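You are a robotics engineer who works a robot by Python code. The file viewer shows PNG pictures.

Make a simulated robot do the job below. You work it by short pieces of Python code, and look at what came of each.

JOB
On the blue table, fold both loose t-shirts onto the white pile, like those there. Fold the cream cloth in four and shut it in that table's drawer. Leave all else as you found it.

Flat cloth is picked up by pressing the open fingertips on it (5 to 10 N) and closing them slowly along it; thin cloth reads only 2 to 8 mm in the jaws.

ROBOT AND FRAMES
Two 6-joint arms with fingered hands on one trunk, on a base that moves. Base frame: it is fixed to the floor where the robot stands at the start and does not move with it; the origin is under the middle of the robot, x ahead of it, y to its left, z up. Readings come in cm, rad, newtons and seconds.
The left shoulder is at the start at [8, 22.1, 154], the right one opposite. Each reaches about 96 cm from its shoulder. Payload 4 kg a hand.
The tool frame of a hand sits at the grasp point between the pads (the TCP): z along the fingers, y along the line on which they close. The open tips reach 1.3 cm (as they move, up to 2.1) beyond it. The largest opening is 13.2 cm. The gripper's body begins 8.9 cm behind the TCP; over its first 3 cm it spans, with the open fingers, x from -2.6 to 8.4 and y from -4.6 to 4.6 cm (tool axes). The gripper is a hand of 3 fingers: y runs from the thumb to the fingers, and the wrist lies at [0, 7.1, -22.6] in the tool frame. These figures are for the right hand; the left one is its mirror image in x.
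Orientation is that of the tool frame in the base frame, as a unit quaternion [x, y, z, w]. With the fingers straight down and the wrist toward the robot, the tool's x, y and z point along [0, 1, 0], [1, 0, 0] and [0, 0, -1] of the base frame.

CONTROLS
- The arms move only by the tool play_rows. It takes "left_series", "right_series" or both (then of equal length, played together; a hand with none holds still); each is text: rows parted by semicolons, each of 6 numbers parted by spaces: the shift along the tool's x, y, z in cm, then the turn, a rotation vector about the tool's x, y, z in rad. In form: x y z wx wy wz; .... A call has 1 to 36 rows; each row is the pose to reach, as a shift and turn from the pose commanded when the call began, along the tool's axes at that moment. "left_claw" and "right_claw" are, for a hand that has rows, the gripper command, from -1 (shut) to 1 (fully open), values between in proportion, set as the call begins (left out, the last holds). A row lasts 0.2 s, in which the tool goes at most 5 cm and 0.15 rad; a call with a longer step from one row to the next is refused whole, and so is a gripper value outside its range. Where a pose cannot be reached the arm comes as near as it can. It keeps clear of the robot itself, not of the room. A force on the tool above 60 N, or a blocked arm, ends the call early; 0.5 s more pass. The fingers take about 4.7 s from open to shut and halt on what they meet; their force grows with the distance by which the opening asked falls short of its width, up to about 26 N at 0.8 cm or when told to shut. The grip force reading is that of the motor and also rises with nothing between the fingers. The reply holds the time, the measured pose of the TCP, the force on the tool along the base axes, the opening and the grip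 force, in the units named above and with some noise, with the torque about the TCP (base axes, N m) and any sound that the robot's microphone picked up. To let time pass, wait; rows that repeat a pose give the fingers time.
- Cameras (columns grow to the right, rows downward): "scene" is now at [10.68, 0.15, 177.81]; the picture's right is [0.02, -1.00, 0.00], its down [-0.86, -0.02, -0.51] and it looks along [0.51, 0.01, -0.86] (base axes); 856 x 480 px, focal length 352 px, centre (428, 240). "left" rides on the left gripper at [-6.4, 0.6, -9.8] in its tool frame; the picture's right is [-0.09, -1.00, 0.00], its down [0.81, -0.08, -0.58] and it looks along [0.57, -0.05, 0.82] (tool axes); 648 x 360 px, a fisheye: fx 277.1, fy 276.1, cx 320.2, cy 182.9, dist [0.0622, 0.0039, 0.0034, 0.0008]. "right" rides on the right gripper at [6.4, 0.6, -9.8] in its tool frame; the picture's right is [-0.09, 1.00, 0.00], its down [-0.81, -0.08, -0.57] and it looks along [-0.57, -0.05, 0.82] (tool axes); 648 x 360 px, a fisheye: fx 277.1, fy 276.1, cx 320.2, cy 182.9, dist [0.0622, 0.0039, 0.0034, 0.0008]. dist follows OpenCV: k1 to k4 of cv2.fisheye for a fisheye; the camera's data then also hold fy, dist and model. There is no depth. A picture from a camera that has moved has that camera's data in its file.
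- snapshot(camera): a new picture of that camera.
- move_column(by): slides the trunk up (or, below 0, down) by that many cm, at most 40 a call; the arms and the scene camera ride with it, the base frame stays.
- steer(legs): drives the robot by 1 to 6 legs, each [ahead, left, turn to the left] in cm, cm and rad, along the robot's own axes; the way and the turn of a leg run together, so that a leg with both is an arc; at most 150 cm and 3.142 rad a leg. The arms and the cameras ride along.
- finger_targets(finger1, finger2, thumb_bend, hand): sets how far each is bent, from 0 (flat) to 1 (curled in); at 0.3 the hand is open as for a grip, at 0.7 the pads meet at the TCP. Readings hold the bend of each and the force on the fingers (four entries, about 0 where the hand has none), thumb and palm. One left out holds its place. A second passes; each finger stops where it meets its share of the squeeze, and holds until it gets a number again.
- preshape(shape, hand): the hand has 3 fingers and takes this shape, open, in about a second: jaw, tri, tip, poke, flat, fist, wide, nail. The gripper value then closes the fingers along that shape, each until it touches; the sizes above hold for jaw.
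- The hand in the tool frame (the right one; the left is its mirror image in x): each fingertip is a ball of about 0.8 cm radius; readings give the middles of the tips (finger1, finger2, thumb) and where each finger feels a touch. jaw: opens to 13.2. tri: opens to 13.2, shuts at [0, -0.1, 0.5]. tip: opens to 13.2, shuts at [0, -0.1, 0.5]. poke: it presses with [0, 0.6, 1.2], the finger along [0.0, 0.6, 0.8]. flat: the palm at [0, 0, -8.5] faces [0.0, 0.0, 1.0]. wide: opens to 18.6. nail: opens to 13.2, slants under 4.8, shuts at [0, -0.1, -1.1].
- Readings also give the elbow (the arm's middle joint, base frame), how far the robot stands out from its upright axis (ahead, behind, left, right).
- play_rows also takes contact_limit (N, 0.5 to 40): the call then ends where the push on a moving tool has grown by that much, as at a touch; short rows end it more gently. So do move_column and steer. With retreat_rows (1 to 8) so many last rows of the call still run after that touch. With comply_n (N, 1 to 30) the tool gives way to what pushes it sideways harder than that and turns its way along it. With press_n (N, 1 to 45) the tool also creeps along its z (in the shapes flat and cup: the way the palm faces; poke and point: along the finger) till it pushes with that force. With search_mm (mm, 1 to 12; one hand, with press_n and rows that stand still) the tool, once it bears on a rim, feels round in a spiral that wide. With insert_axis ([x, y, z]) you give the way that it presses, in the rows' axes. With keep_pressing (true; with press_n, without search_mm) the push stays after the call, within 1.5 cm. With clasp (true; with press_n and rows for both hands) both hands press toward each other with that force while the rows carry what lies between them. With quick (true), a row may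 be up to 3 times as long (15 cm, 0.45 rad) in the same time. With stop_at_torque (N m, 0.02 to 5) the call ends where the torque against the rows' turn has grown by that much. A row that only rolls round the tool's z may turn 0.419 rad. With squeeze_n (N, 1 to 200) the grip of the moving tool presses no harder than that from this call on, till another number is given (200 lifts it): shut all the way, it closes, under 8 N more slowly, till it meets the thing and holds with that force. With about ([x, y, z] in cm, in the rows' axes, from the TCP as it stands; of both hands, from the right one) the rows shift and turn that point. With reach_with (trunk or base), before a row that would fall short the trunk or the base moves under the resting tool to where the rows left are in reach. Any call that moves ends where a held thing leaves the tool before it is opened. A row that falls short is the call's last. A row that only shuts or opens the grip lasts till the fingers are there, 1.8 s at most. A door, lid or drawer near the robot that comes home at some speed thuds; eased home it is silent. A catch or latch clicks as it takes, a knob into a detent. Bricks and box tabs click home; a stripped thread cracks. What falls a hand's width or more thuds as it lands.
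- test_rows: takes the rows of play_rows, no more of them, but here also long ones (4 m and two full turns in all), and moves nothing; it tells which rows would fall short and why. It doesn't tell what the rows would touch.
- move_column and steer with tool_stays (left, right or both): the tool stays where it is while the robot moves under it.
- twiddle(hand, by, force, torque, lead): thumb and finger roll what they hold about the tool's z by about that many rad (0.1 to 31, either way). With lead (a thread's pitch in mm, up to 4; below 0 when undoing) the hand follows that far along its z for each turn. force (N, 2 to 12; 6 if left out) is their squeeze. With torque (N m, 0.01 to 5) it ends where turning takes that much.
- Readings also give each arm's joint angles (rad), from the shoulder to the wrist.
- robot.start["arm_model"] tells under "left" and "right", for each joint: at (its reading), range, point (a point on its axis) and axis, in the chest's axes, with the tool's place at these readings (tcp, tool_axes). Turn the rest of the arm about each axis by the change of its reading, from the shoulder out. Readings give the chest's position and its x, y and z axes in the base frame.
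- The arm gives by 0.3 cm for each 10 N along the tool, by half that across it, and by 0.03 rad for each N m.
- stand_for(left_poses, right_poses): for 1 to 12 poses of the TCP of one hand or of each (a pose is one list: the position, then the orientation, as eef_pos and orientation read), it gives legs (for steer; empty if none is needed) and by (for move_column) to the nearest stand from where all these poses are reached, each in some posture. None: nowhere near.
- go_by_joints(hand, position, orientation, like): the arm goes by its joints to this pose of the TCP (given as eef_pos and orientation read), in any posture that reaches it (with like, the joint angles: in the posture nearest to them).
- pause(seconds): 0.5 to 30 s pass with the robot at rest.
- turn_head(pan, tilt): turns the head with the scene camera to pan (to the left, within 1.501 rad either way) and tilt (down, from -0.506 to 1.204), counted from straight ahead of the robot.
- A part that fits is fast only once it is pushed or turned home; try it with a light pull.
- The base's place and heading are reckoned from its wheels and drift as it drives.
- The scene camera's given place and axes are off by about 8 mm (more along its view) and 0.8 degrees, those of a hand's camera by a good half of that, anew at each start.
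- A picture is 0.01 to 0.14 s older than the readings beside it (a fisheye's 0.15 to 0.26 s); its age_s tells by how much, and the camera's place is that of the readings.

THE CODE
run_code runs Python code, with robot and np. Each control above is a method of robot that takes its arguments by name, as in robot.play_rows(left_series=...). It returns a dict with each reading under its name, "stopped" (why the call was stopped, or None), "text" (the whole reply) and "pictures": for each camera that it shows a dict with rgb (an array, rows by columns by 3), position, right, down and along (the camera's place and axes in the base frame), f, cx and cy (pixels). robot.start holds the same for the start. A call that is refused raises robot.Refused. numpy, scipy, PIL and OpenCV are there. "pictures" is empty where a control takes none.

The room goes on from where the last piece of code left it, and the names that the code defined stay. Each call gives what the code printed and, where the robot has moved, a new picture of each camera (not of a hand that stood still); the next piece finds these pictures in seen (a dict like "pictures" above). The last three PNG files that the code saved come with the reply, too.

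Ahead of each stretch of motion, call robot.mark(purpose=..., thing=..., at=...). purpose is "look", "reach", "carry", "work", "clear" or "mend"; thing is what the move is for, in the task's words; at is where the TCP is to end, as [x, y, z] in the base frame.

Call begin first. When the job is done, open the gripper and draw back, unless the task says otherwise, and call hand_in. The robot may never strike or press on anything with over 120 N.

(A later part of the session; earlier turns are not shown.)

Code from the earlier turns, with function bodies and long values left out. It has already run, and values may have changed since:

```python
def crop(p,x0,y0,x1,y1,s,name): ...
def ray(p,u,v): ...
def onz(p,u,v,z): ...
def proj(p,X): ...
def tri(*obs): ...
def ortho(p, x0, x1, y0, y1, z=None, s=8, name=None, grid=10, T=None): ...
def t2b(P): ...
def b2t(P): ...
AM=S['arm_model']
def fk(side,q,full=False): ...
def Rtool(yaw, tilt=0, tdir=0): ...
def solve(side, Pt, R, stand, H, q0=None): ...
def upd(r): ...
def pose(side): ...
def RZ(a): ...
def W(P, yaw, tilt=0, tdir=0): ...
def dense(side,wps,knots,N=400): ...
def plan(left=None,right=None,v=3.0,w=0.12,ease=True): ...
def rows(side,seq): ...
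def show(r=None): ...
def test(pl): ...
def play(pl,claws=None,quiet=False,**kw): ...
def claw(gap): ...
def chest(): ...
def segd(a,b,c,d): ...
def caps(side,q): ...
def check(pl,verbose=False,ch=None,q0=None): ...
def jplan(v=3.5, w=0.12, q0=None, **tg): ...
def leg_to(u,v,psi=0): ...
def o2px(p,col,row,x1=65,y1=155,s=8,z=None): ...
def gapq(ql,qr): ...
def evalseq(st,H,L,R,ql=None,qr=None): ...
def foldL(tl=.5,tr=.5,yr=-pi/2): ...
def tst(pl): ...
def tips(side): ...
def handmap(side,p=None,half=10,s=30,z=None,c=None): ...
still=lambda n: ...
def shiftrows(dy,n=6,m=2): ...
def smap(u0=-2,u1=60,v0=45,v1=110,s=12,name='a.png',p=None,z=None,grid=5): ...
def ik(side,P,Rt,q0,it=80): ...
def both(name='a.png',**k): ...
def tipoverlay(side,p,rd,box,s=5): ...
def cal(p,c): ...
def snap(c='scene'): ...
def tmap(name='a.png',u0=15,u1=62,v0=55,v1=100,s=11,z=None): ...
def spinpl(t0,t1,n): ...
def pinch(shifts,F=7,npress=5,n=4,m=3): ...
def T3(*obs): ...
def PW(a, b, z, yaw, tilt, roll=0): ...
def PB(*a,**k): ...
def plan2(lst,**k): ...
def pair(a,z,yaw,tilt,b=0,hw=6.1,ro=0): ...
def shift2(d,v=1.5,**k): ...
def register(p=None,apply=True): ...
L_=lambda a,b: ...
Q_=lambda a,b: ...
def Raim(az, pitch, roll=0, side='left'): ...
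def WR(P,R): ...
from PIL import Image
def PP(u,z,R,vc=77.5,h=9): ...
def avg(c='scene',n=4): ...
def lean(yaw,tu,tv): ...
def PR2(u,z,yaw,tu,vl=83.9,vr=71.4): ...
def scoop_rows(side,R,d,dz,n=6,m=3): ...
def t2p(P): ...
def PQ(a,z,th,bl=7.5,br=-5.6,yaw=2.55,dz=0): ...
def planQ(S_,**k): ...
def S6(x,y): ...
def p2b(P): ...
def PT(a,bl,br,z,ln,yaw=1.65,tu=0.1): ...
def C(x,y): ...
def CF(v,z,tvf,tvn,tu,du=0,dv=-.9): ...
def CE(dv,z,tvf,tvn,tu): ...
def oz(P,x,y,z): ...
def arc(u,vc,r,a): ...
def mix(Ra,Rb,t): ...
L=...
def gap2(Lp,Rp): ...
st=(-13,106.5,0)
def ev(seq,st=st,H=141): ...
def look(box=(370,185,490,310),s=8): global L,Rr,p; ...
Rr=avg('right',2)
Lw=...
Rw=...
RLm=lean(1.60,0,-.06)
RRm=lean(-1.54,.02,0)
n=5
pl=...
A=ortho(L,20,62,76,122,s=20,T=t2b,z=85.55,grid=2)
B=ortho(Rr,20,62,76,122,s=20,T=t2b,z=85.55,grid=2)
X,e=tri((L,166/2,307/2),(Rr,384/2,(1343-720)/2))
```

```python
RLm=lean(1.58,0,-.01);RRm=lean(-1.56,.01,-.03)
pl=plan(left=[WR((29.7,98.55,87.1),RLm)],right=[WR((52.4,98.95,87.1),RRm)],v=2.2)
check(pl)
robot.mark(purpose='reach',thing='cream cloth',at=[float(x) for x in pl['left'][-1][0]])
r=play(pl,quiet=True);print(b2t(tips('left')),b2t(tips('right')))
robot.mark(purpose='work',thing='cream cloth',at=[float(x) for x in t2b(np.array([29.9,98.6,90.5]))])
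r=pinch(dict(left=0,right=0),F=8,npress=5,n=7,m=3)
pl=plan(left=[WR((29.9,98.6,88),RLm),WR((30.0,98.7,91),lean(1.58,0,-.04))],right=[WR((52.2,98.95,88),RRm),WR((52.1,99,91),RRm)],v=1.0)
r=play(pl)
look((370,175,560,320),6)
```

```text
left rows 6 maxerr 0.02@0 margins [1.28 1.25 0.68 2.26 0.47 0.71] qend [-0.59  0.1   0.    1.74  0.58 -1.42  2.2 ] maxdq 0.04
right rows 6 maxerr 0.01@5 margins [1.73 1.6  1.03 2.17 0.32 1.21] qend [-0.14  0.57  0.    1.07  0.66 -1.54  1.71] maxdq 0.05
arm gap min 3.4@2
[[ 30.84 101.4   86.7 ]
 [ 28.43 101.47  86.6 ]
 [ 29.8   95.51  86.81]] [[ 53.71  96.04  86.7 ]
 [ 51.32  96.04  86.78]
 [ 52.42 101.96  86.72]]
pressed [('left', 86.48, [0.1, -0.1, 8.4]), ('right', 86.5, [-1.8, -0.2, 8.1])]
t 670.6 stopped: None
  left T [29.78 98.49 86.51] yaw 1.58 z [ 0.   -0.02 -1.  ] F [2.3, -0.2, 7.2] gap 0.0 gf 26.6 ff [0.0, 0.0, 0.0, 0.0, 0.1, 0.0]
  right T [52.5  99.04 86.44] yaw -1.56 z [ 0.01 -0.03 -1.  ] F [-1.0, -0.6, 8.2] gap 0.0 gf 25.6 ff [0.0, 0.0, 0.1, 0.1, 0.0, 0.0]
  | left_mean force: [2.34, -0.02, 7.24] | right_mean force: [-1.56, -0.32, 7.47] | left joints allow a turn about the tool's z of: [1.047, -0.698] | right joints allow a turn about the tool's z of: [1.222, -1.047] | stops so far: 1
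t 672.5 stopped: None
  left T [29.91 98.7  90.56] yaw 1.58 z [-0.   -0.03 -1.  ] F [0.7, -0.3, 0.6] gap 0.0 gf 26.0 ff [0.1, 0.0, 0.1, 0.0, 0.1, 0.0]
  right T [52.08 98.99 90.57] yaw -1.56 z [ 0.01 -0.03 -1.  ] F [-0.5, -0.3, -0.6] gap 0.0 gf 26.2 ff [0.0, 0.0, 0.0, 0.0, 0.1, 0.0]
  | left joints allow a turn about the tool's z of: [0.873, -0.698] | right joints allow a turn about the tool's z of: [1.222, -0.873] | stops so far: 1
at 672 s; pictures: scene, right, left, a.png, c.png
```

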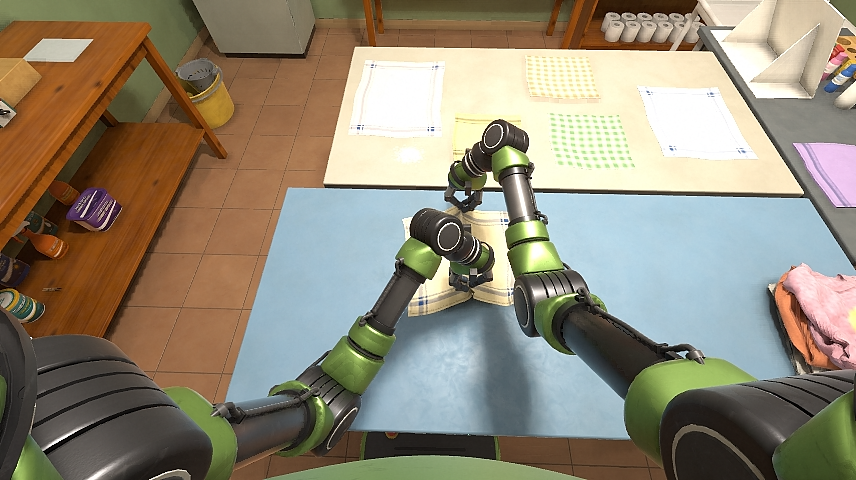

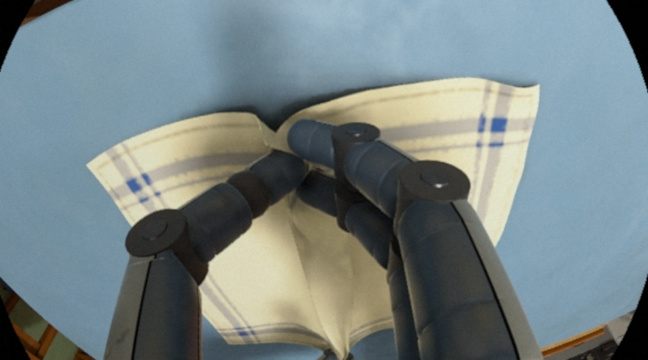

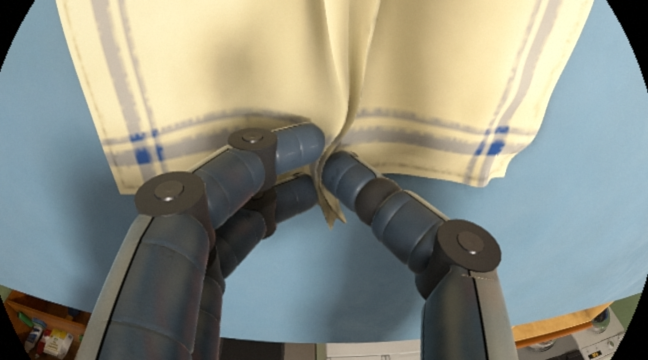

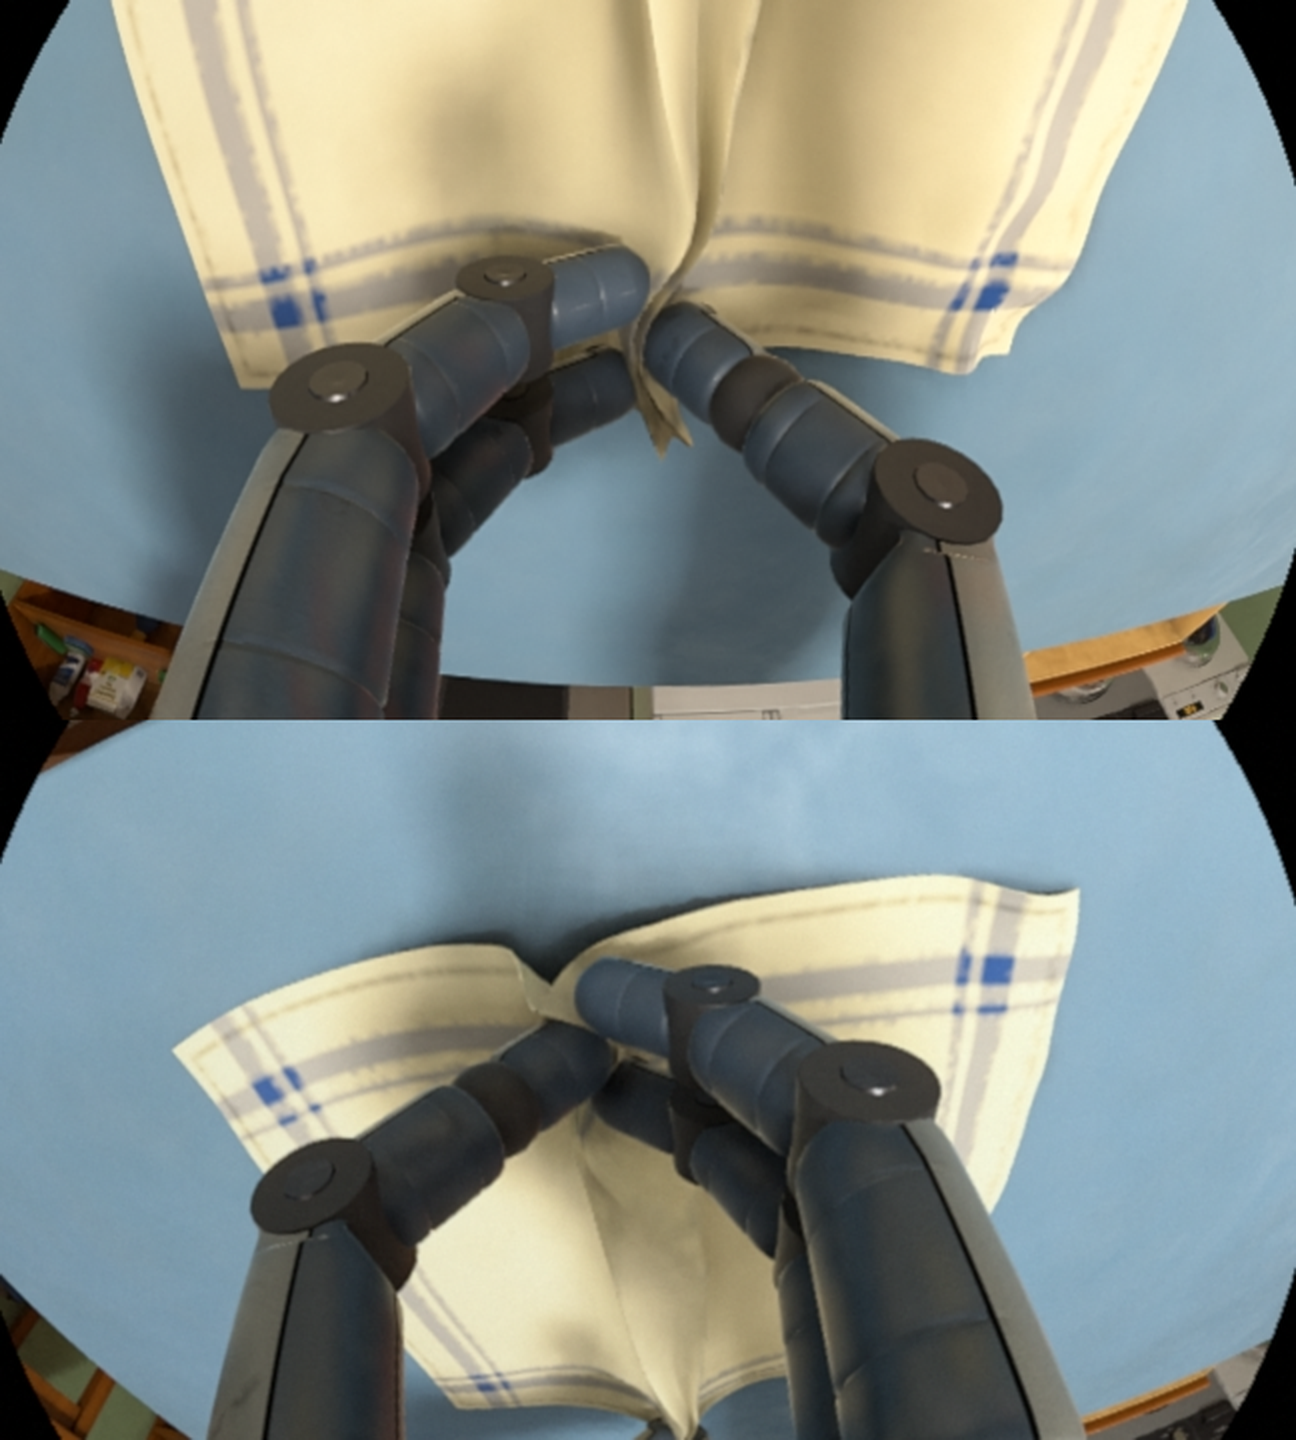

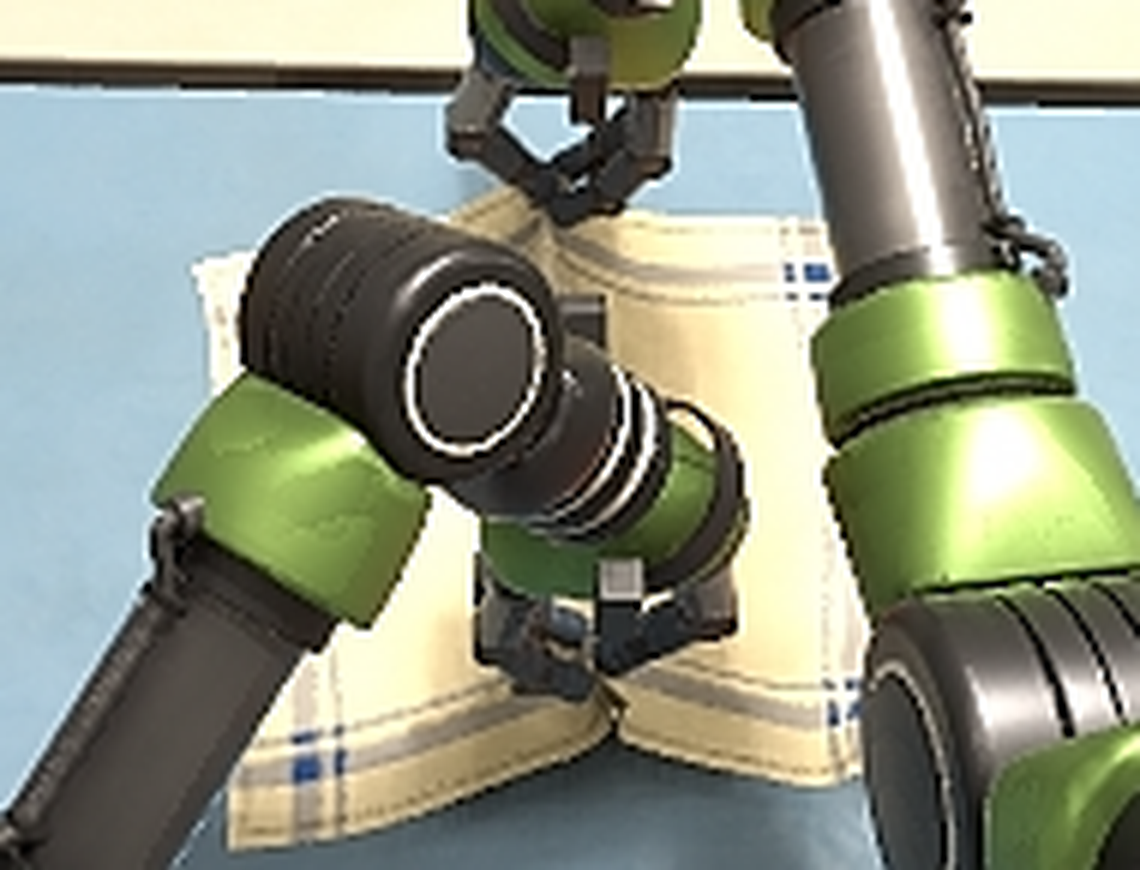

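```python
RLh=lean(1.58,.03,-.05);RRh=lean(-1.56,.10,-.0)
pl=plan(left=[WR((30.0,98.9,105.2),RLh)],right=[WR((52.1,99,105.2),RRh)],v=2.0)
check(pl)
if tst(pl):
    robot.mark(purpose='work',thing='cream cloth',at=[float(x) for x in pl['left'][-1][0]])
    r=play(pl)
    look((400,130,540,320),6)
```

```text
left rows 10 maxerr 0.02@8 margins [1.3  1.27 0.48 2.25 0.19 0.55] qend [-0.57  0.27  0.    2.08  0.62 -1.82  2.45] maxdq 0.04
right rows 10 maxerr 0.01@8 margins [1.73 1.56 1.03 2.15 0.15 1.03] qend [-0.13  0.61  0.    1.53  0.71 -1.86  1.97] maxdq 0.05
arm gap min 1.0@9
['every row is in reach']
t 675.0 stopped: None
  left T [ 30.04  98.94 105.25] yaw 1.58 z [ 0.03 -0.05 -1.  ] F [0.3, -0.2, 0.1] gap 0.0 gf 25.9 ff [0.1, 0.0, 0.0, 0.0, 0.1, 0.0]
  right T [ 52.11  99.01 105.14] yaw -1.56 z [ 0.09 -0.01 -1.  ] F [0.6, 0.0, -0.8] gap 0.0 gf 25.7 ff [0.0, 0.0, 0.1, 0.0, 0.0, 0.1]
  | left joints allow a turn about the tool's z of: [0.349, -0.698] | right joints allow a turn about the tool's z of: [0.524, -0.175] | stops so far: 1
at 676 s; pictures: scene, right, left, a.png, c.png
```

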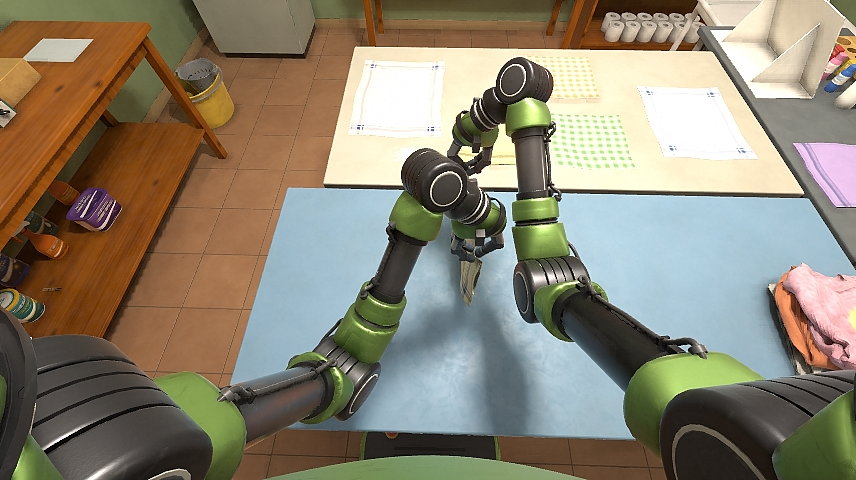

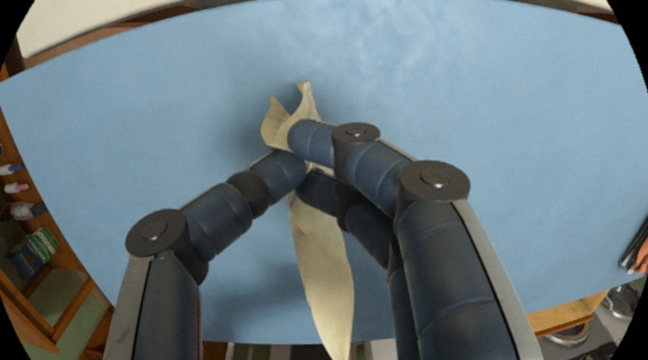

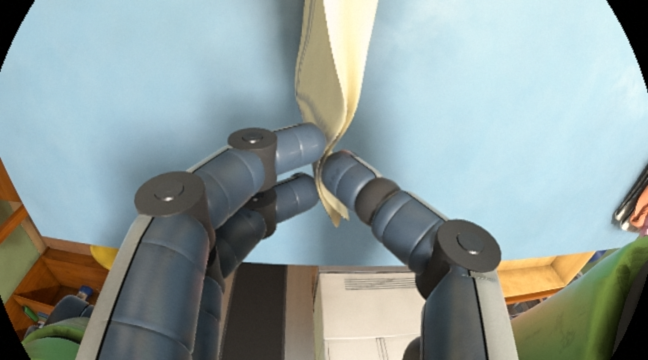

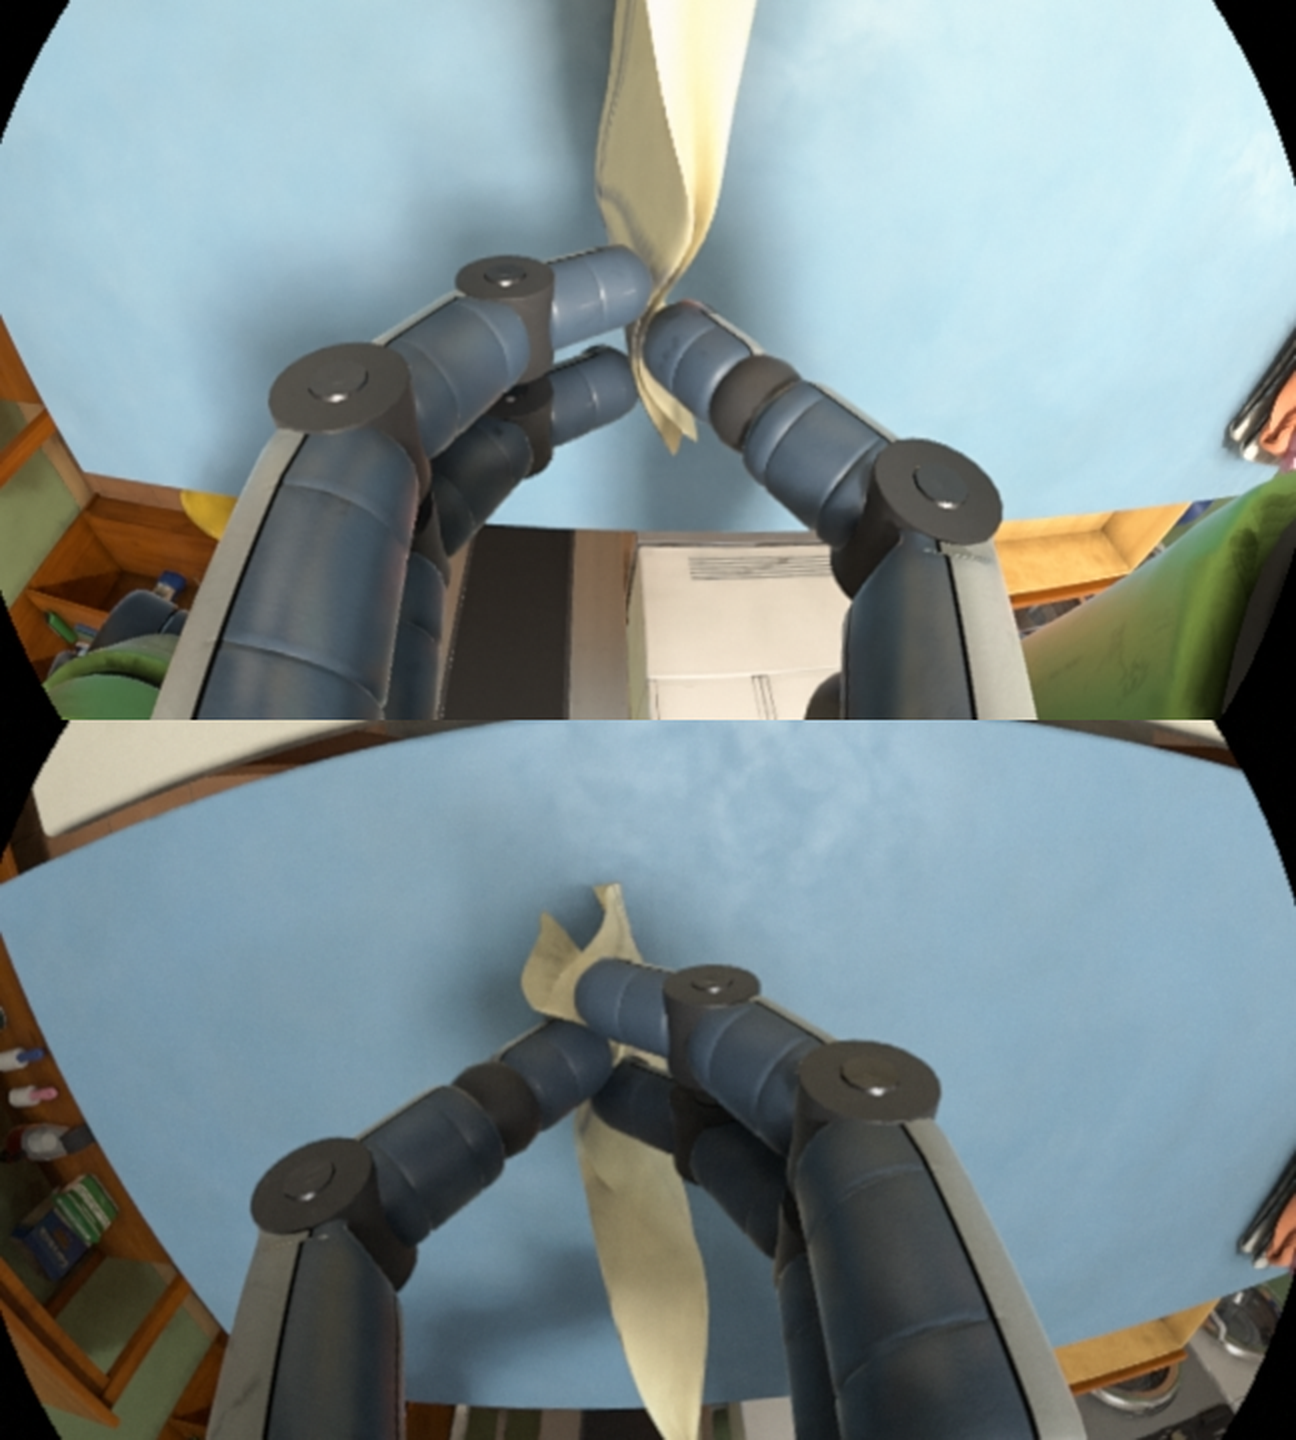

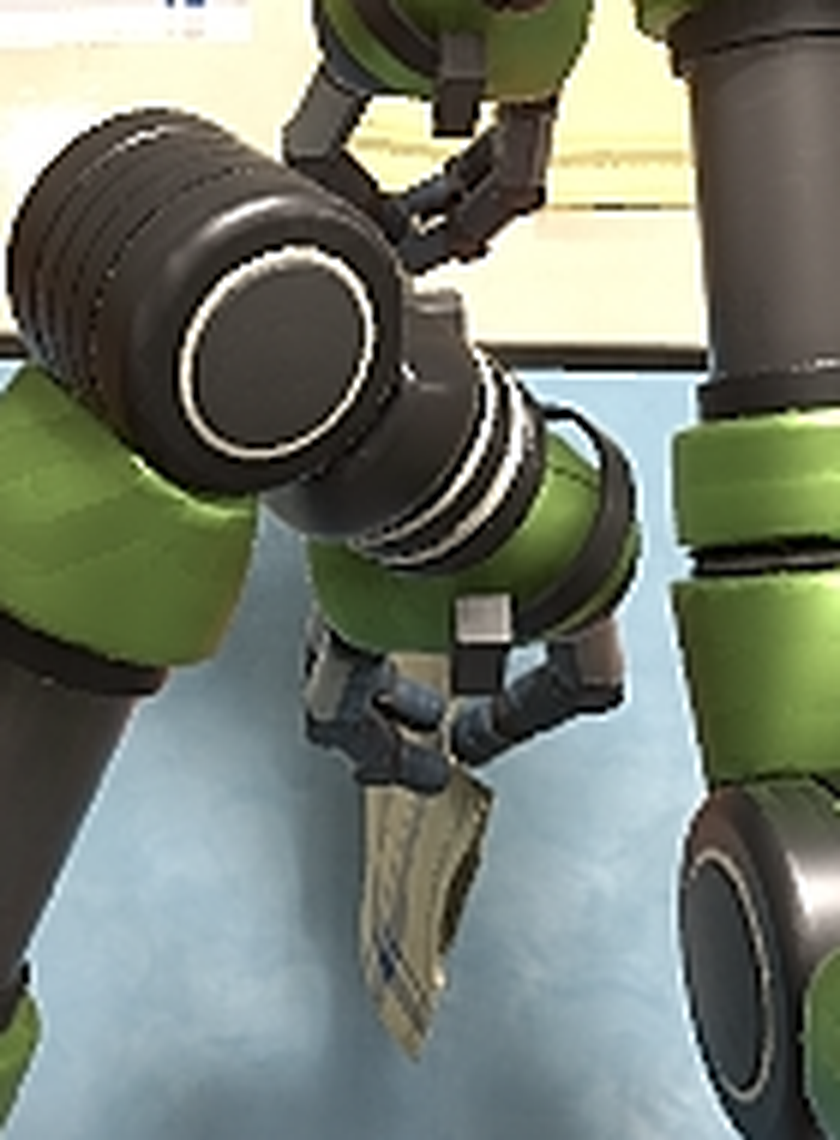

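```python
def rng(side,q):
    rg=np.array(AM[side]['range']);return np.round(np.minimum(q-rg[:,0],rg[:,1]-q)[[0,1,3,4,5,6]],2)
for uc in (37,41,45):
  for vc in (106.5,111.5):
    for yw in (2.5,2.65,2.8):
        o=[]
        for z in (86.5,102):
            ql,el=solve('left',(uc,vc+6.8,z),Rtool(yw,0,0),st,141,np.array([-.3,0,0,1.7,.5,-1.5,2.8]))
            qr,er=solve('right',(uc,vc-6.8,z),Rtool(-yw,0,0),st,141,np.array([.0,0.3,0,1.5,.5,-1.5,2.8]))
            o.append((gapq(ql,qr)[0],round(el,1),round(er,1),rng('left',ql)[-2:].tolist(),rng('right',qr)[-2:].tolist()))
        print(uc,vc,yw,o)
```

```text
37 106.5 2.5 [(np.float64(4.6), np.float64(0.0), np.float64(0.0), [0.82, 0.22], [0.82, 0.22]), (np.float64(4.6), np.float64(0.0), np.float64(0.0), [0.38, 0.12], [0.38, 0.12])]
37 106.5 2.65 [(np.float64(4.6), np.float64(0.0), np.float64(0.0), [0.85, 0.04], [0.85, 0.04]), (np.float64(4.7), np.float64(0.3), np.float64(0.3), [0.4, 0.0], [0.4, 0.0])]
37 106.5 2.8 [(np.float64(5.3), np.float64(3.2), np.float64(3.2), [0.86, 0.0], [0.86, 0.0]), (np.float64(5.3), np.float64(3.2), np.float64(3.2), [0.41, 0.0], [0.41, 0.0])]
37 111.5 2.5 [(np.float64(4.6), np.float64(0.0), np.float64(0.0), [0.79, 0.35], [0.85, 0.1]), (np.float64(4.6), np.float64(0.0), np.float64(0.0), [0.35, 0.21], [0.41, 0.03])]
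37 111.5 2.65 [(np.float64(4.8), np.float64(0.0), np.float64(1.8), [0.83, 0.18], [0.87, 0.0]), (np.float64(4.8), np.float64(0.0), np.float64(2.2), [0.38, 0.08], [0.42, 0.0])]
37 111.5 2.8 [(np.float64(5.2), np.float64(0.2), np.float64(5.9), [0.85, 0.0], [0.86, 0.0]), (np.float64(5.2), np.float64(1.1), np.float64(5.1), [0.39, 0.0], [0.42, 0.0])]
41 106.5 2.5 [(np.float64(4.6), np.float64(0.0), np.float64(0.0), [0.84, 0.26], [0.84, 0.26]), (np.float64(4.6), np.float64(0.0), np.float64(0.0), [0.41, 0.15], [0.41, 0.15])]
41 106.5 2.65 [(np.float64(4.6), np.float64(0.0), np.float64(0.0), [0.87, 0.08], [0.87, 0.08]), (np.float64(4.6), np.float64(0.0), np.float64(0.0), [0.43, 0.02], [0.43, 0.02])]
41 106.5 2.8 [(np.float64(5.1), np.float64(2.4), np.float64(2.4), [0.88, 0.0], [0.88, 0.0]), (np.float64(5.2), np.float64(2.6), np.float64(2.6), [0.44, 0.0], [0.44, 0.0])]
41 111.5 2.5 [(np.float64(4.6), np.float64(0.0), np.float64(0.0), [0.8, 0.37], [0.87, 0.15]), (np.float64(4.6), np.float64(0.0), np.float64(0.0), [0.38, 0.23], [0.45, 0.07])]
41 111.5 2.65 [(np.float64(4.7), np.float64(0.0), np.float64(0.9), [0.84, 0.2], [0.89, 0.0]), (np.float64(4.8), np.float64(0.0), np.float64(1.5), [0.41, 0.1], [0.46, 0.0])]
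41 111.5 2.8 [(np.float64(5.1), np.float64(0.0), np.float64(5.0), [0.87, 0.01], [0.89, 0.0]), (np.float64(5.1), np.float64(0.7), np.float64(4.5), [0.42, 0.0], [0.46, 0.0])]
45 106.5 2.5 [(np.float64(4.6), np.float64(0.0), np.float64(0.0), [0.86, 0.29], [0.86, 0.29]), (np.float64(4.6), np.float64(0.0), np.float64(0.0), [0.45, 0.18], [0.45, 0.18])]
45 106.5 2.65 [(np.float64(4.6), np.float64(0.0), np.float64(0.0), [0.89, 0.11], [0.89, 0.11]), (np.float64(4.6), np.float64(0.0), np.float64(0.0), [0.47, 0.04], [0.47, 0.04])]
45 106.5 2.8 [(np.float64(5.0), np.float64(1.8), np.float64(1.8), [0.91, 0.0], [0.91, 0.0]), (np.float64(5.1), np.float64(2.1), np.float64(2.1), [0.48, 0.0], [0.48, 0.0])]
45 111.5 2.5 [(np.float64(4.6), np.float64(0.0), np.float64(0.0), [0.82, 0.39], [0.9, 0.19]), (np.float64(4.6), np.float64(0.0), np.float64(0.0), [0.42, 0.26], [0.49, 0.1])]
45 111.5 2.65 [(np.float64(4.6), np.float64(0.0), np.float64(0.1), [0.86, 0.22], [0.92, 0.0]), (np.float64(4.7), np.float64(0.0), np.float64(0.9), [0.45, 0.12], [0.5, 0.0])]
45 111.5 2.8 [(np.float64(5.0), np.float64(0.0), np.float64(4.2), [0.89, 0.04], [0.92, 0.0]), (np.float64(5.0), np.float64(0.3), np.float64(3.9), [0.46, 0.0], [0.51, 0.0])]
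at 676 s; pictures: none, as the robot has not moved
```

```python
path=[(101.5,103.9,0.0,-.06),(105,102,.3,-.1),(109.5,98,.7,-.17),(114,93.3,1.1,-.24),(117.8,89.2,1.4,-.3),(120.2,87.6,1.5,-.33)]
Lw=[WR((30.0-du,v,z),lean(1.58,.02,tv)) for v,z,du,tv in path]
Rw=[WR((52.15-du,v+.1,z),lean(-1.56,.12,tv*.8)) for v,z,du,tv in path]
pl=plan(left=Lw,right=Rw,v=1.6)
check(pl)
if tst(pl):
    robot.mark(purpose='work',thing='cream cloth',at=[float(x) for x in Lw[-1][0]])
    r=play(pl)
    look((350,175,490,320),7)
```

```text
left rows 20 maxerr 0.01@0 margins [1.32 1.03 0.41 1.81 0.19 0.56] qend [ 0.16 -0.12  0.    1.9   1.06 -1.8   1.66] maxdq 0.05
right rows 20 maxerr 0.02@0 margins [1.29 1.37 0.66 2.17 0.16 0.98] qend [-0.58  0.8   0.    0.69  0.33 -1.18  2.02] maxdq 0.09
arm gap min 1.1@0
['every row is in reach']
t 681.4 stopped: None
  left T [ 28.46 120.06  87.5 ] yaw 1.58 z [ 0.01 -0.33 -0.94] F [0.9, -0.2, 0.9] gap 0.0 gf 25.7 ff [0.1, 0.1, 0.0, 0.0, 0.1, 0.1]
  right T [ 50.78 120.28  87.7 ] yaw -1.57 z [ 0.12 -0.26 -0.96] F [-0.1, -0.5, 0.6] gap 0.0 gf 25.6 ff [0.0, 0.1, 0.1, 0.0, 0.1, 0.1]
  | left joints allow a turn about the tool's z of: [0.349, -1.222] | right joints allow a turn about the tool's z of: [0.698, -0.349] | stops so far: 1
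at 681 s; pictures: scene, right, left, a.png, c.png
```

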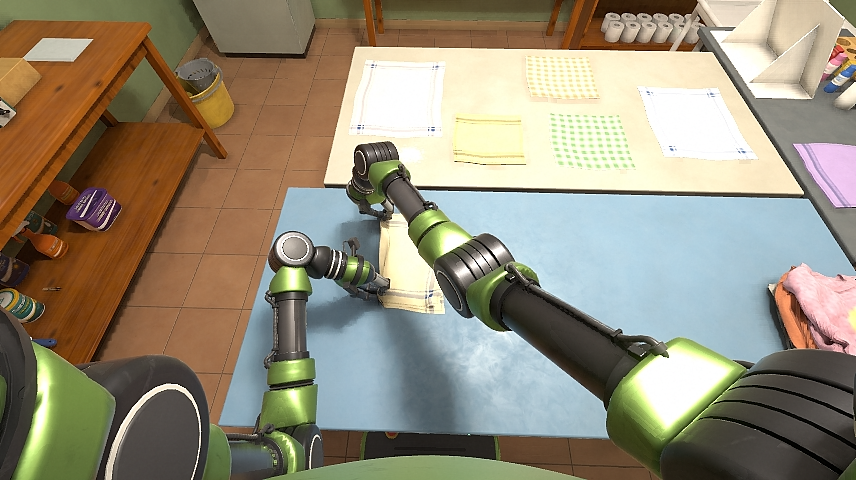

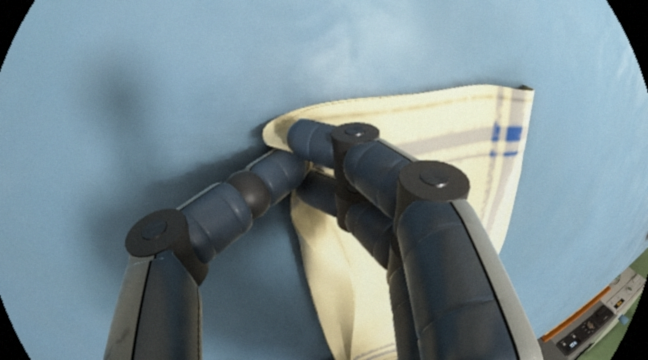

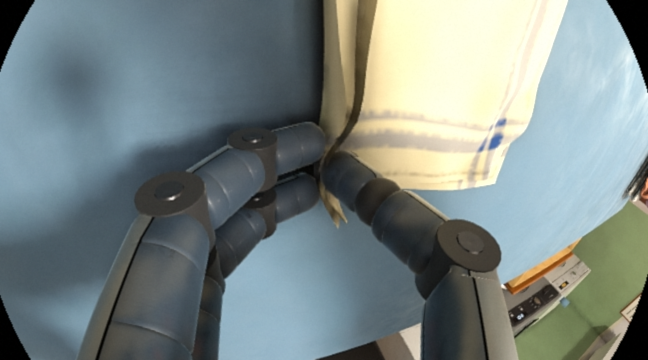

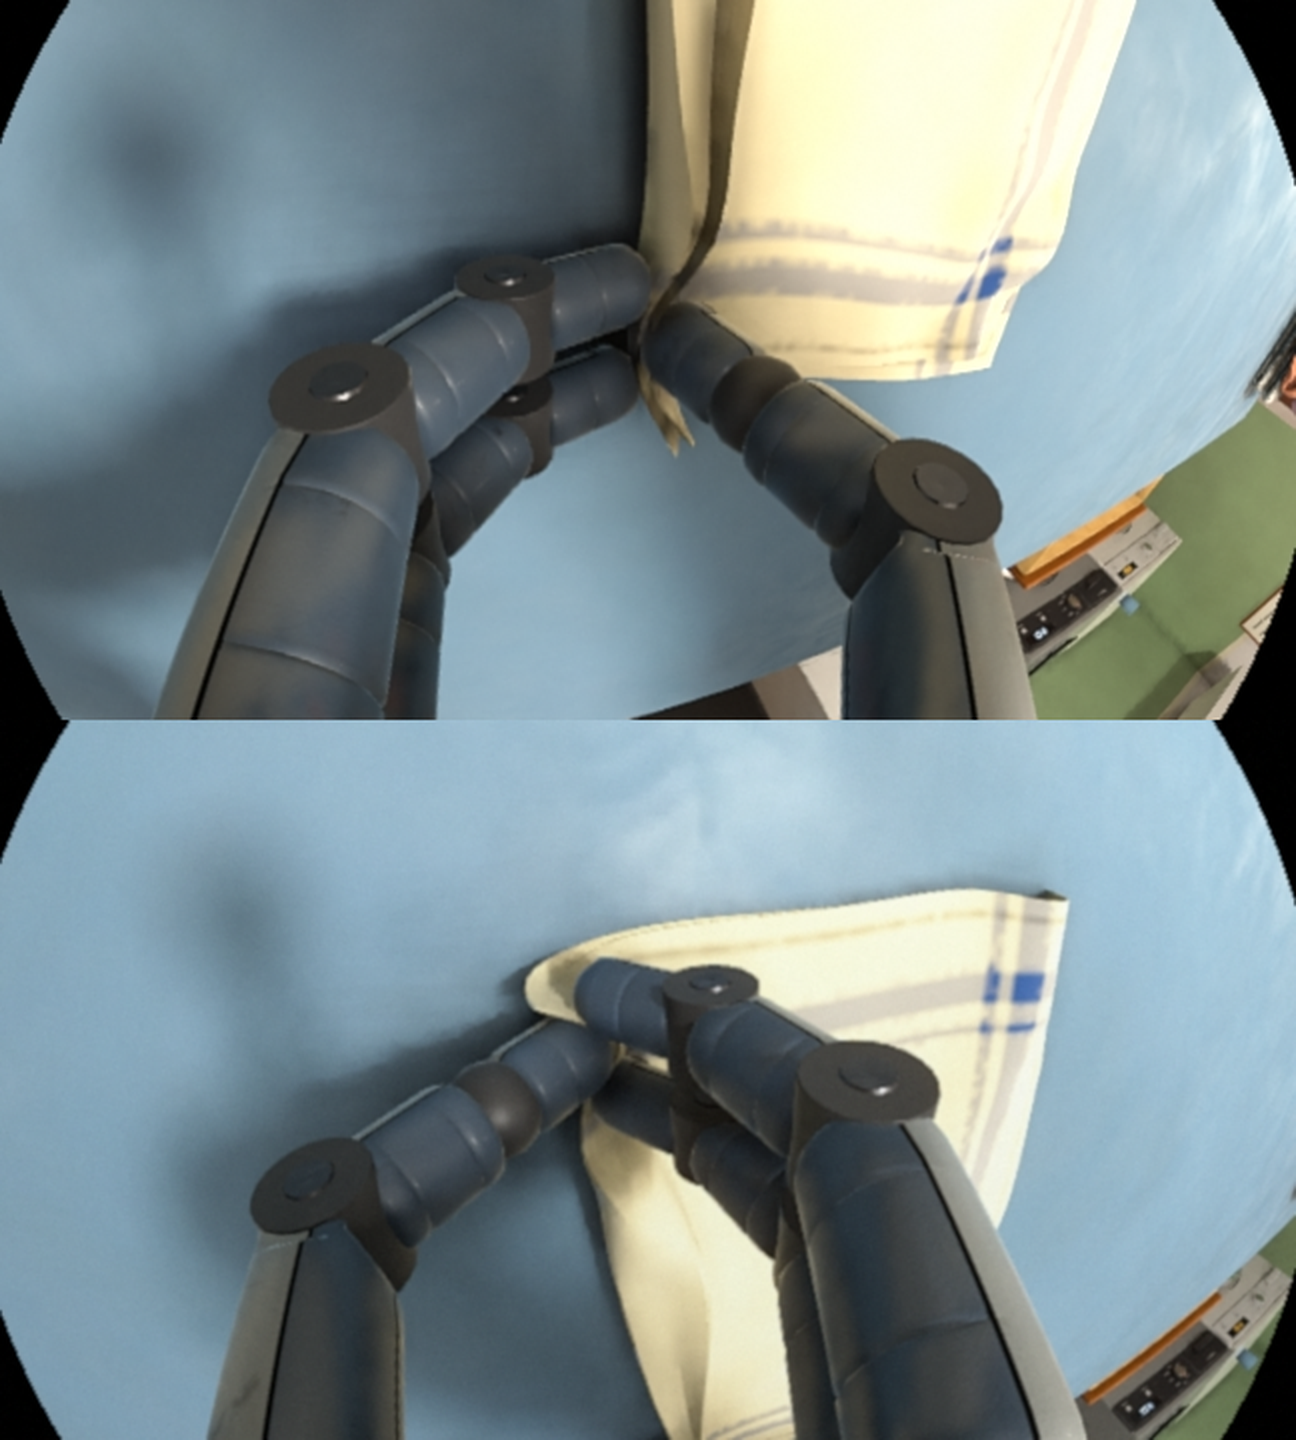

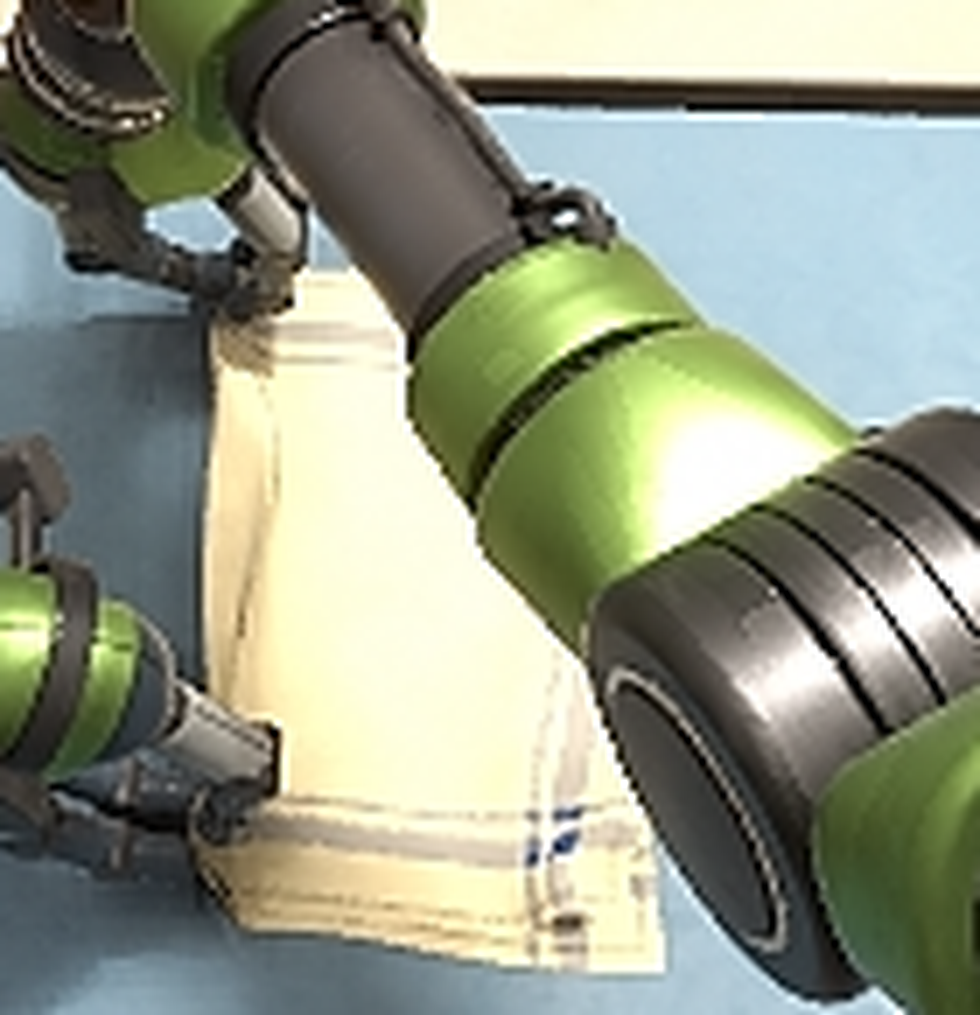

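```python
L=avg('left',4);Rr=avg('right',4)
a=Image.fromarray(Rr['rgb'][65:185,450:570].astype(np.uint8)).resize((840,840),Image.LANCZOS)
b=Image.fromarray(L['rgb'][90:210,440:560].astype(np.uint8)).resize((840,840),Image.LANCZOS)
Image.fromarray(np.hstack([a,b])).save('b.png')
A=ortho(L,20,58,96,126,s=24,T=t2b,z=85.8,grid=2)
B=ortho(Rr,20,58,96,126,s=24,T=t2b,z=85.8,grid=2)
Image.fromarray(np.hstack([A,B])).save('a.png')
```

```text
at 681 s; pictures: b.png, a.png
```

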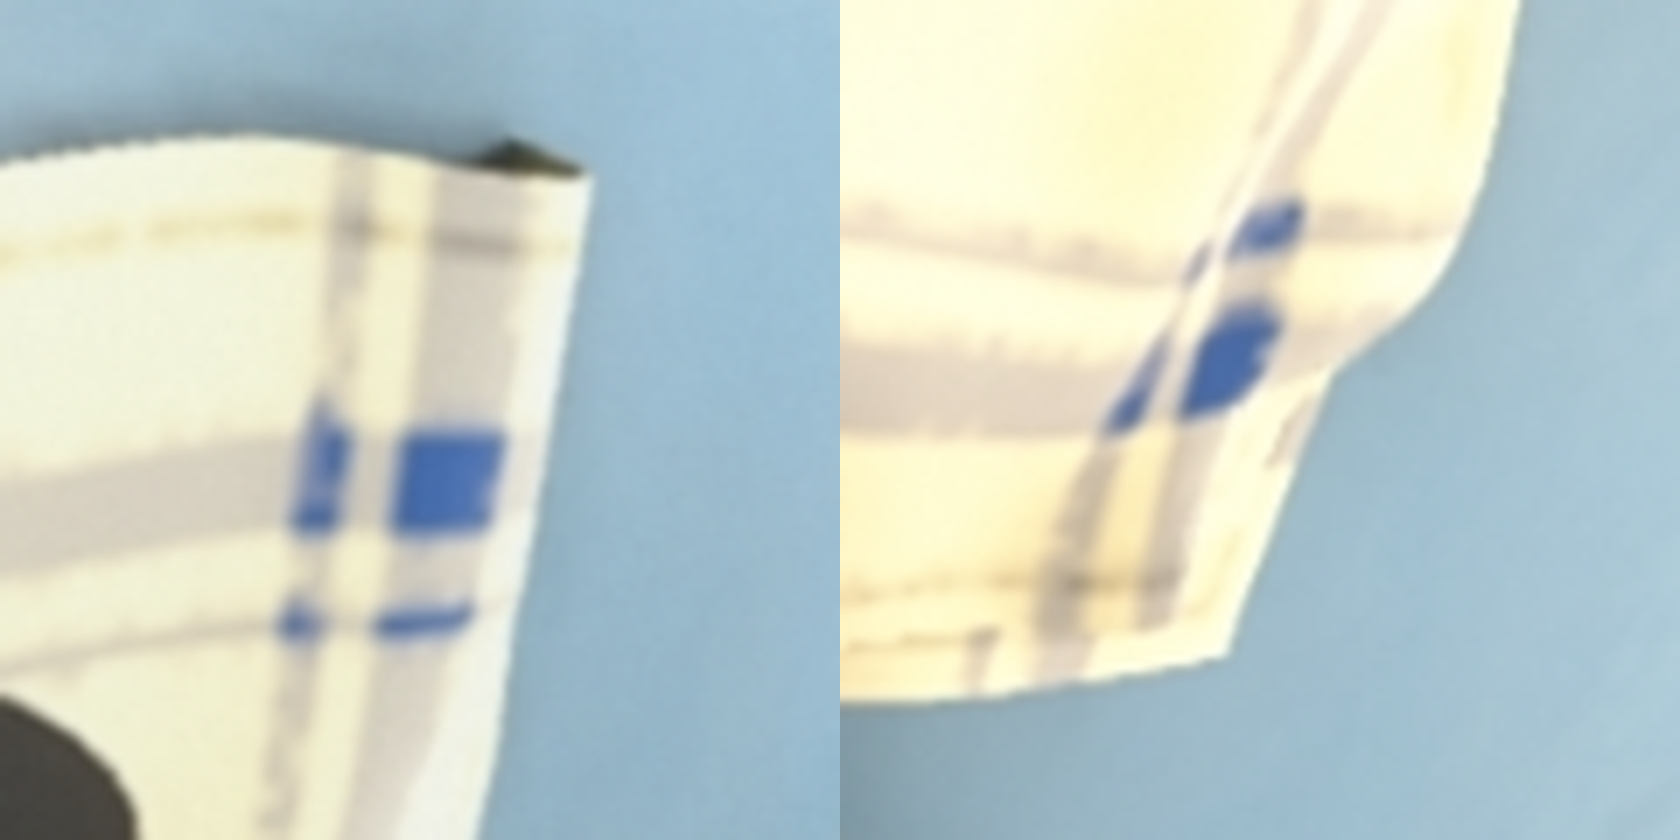

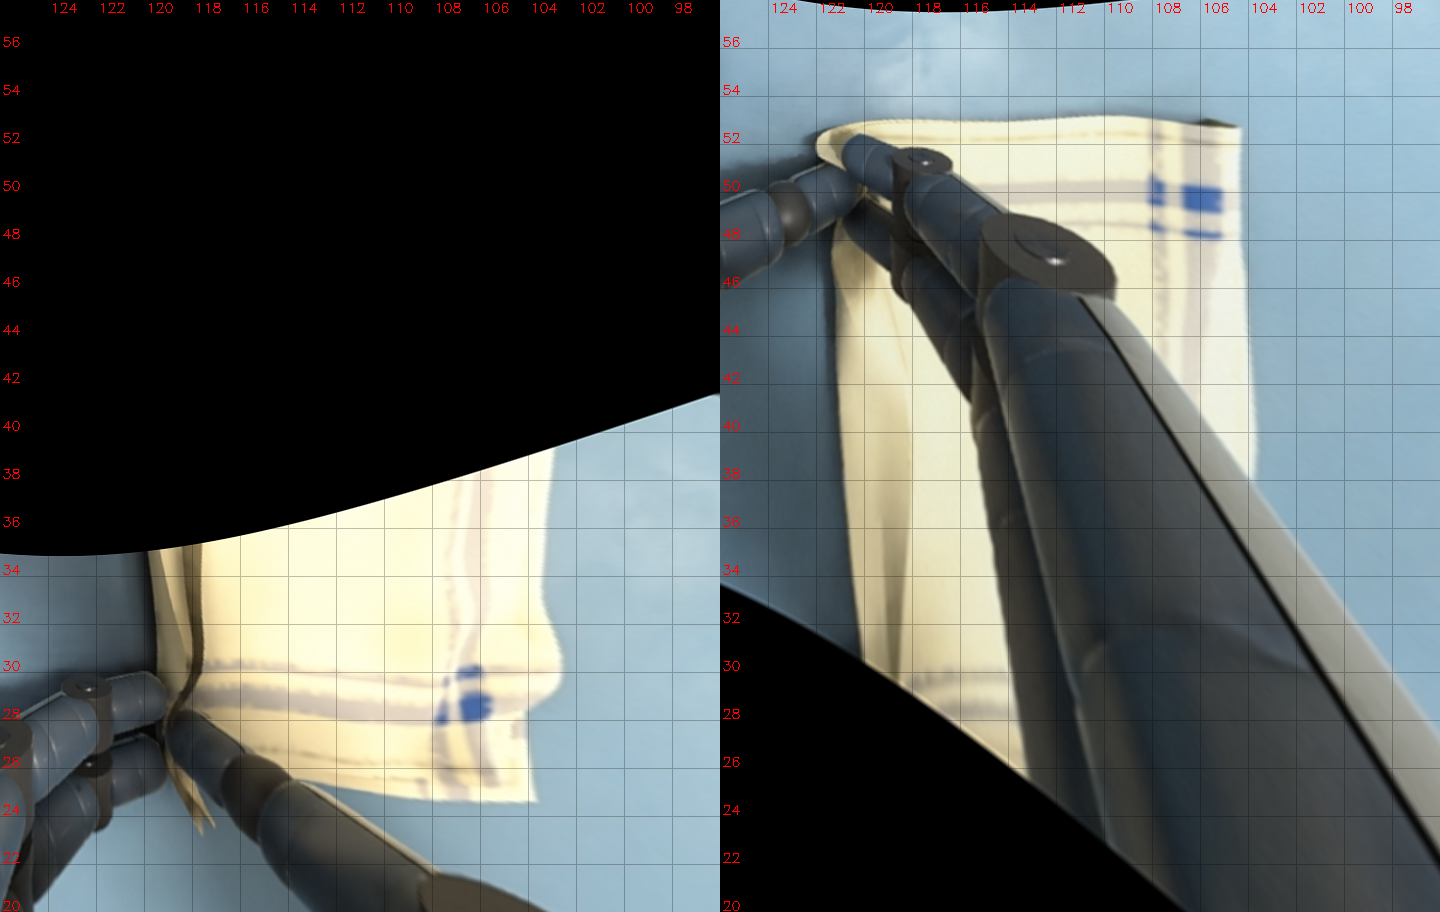

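```python
for sp in (12,13):
 for yw in (0,.25,.5,-.25):
  for tl in (0.15,.25,.35):
    o=[]
    for z in (86.5,102):
        ql,el=solve('left',(39,112.5+sp/2,z),lean(yw,0,-tl),st,141)
        qr,er=solve('right',(39,112.5-sp/2,z),lean(-yw,0,tl),st,141)
        o.append((gapq(ql,qr),round(el,1),round(er,1),float(rng('left',ql).min()),float(rng('right',qr).min())))
    print(sp,yw,tl,[(float(a[0][0]),a[0][1],float(a[1]),float(a[2]),a[3],a[4]) for a in o])
```

```text
12 0 0.15 [(-2.0, (5, 5), 13.4, 8.4, 0.0, 0.0), (0.6, (3, 5), 29.8, 21.5, 0.0, 0.0)]
12 0 0.25 [(-0.9, (5, 5), 12.9, 7.8, 0.0, 0.0), (3.1, (4, 4), 28.1, 20.1, 0.0, 0.0)]
12 0 0.35 [(1.4, (5, 5), 12.5, 7.2, 0.0, 0.0), (3.8, (4, 4), 26.5, 18.7, 0.0, 0.0)]
12 0.25 0.15 [(-1.2, (5, 5), 11.2, 5.7, 0.0, 0.0), (-0.0, (3, 5), 23.7, 16.4, 0.0, 0.0)]
12 0.25 0.25 [(0.6, (5, 5), 11.0, 5.3, 0.0, 0.0), (1.9, (4, 4), 22.5, 15.2, 0.0, 0.0)]
12 0.25 0.35 [(3.0, (5, 5), 10.7, 4.9, 0.0, 0.0), (2.7, (4, 4), 21.3, 14.1, 0.0, 0.0)]
12 0.5 0.15 [(0.4, (5, 5), 8.1, 2.5, 0.0, 0.0), (0.5, (3, 5), 18.3, 11.6, 0.0, 0.0)]
12 0.5 0.25 [(2.5, (5, 5), 8.0, 2.2, 0.0, 0.0), (1.6, (4, 4), 17.3, 10.5, 0.0, 0.0)]
12 0.5 0.35 [(4.9, (5, 5), 8.0, 1.9, 0.0, 0.0), (2.4, (4, 4), 16.3, 9.5, 0.0, 0.0)]
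12 -0.25 0.15 [(-2.5, (5, 5), 13.9, 10.1, 0.0, 0.0), (2.7, (3, 5), 37.8, 27.1, 0.0, 0.0)]
12 -0.25 0.25 [(-1.8, (5, 5), 13.3, 9.4, 0.0, 0.0), (4.3, (5, 5), 34.4, 25.1, 0.0, 0.0)]
12 -0.25 0.35 [(0.7, (5, 5), 12.6, 8.5, 0.0, 0.0), (5.3, (4, 4), 31.8, 23.2, 0.0, 0.0)]
13 0 0.15 [(-1.8, (5, 5), 13.5, 8.6, 0.0, 0.0), (1.9, (3, 5), 30.1, 21.9, 0.0, 0.0)]
13 0 0.25 [(-0.1, (5, 5), 13.1, 8.1, 0.0, 0.0), (4.0, (4, 4), 28.4, 20.4, 0.0, 0.0)]
13 0 0.35 [(2.4, (5, 5), 12.6, 7.5, 0.0, 0.0), (4.8, (4, 4), 26.9, 19.0, 0.0, 0.0)]
13 0.25 0.15 [(-0.6, (5, 5), 11.4, 6.0, 0.0, 0.0), (1.2, (3, 5), 24.0, 16.7, 0.0, 0.0)]
13 0.25 0.25 [(1.5, (5, 5), 11.2, 5.6, 0.0, 0.0), (2.7, (4, 4), 22.8, 15.5, 0.0, 0.0)]
13 0.25 0.35 [(3.9, (5, 5), 11.0, 5.2, 0.0, 0.0), (3.6, (4, 4), 21.6, 14.4, 0.0, 0.0)]
13 0.5 0.15 [(1.2, (5, 5), 8.3, 2.8, 0.0, 0.0), (1.6, (4, 4), 18.6, 11.9, 0.0, 0.0)]
13 0.5 0.25 [(3.5, (5, 5), 8.3, 2.5, 0.0, 0.0), (2.4, (4, 4), 17.6, 10.8, 0.0, 0.0)]
13 0.5 0.35 [(5.9, (5, 5), 8.2, 2.2, 0.0, 0.0), (3.3, (4, 4), 16.6, 9.8, 0.0, 0.0)]
13 -0.25 0.15 [(-2.6, (5, 5), 14.0, 10.3, 0.0, 0.0), (3.8, (3, 5), 38.4, 27.5, 0.0, 0.0)]
13 -0.25 0.25 [(-1.0, (5, 5), 13.4, 9.6, 0.0, 0.0), (5.3, (5, 5), 34.8, 25.5, 0.0, 0.0)]
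13 -0.25 0.35 [(1.7, (5, 5), 12.8, 8.8, 0.0, 0.0), (6.3, (4, 4), 32.2, 23.6, 0.0, 0.0)]
at 681 s; pictures: none, as the robot has not moved
```

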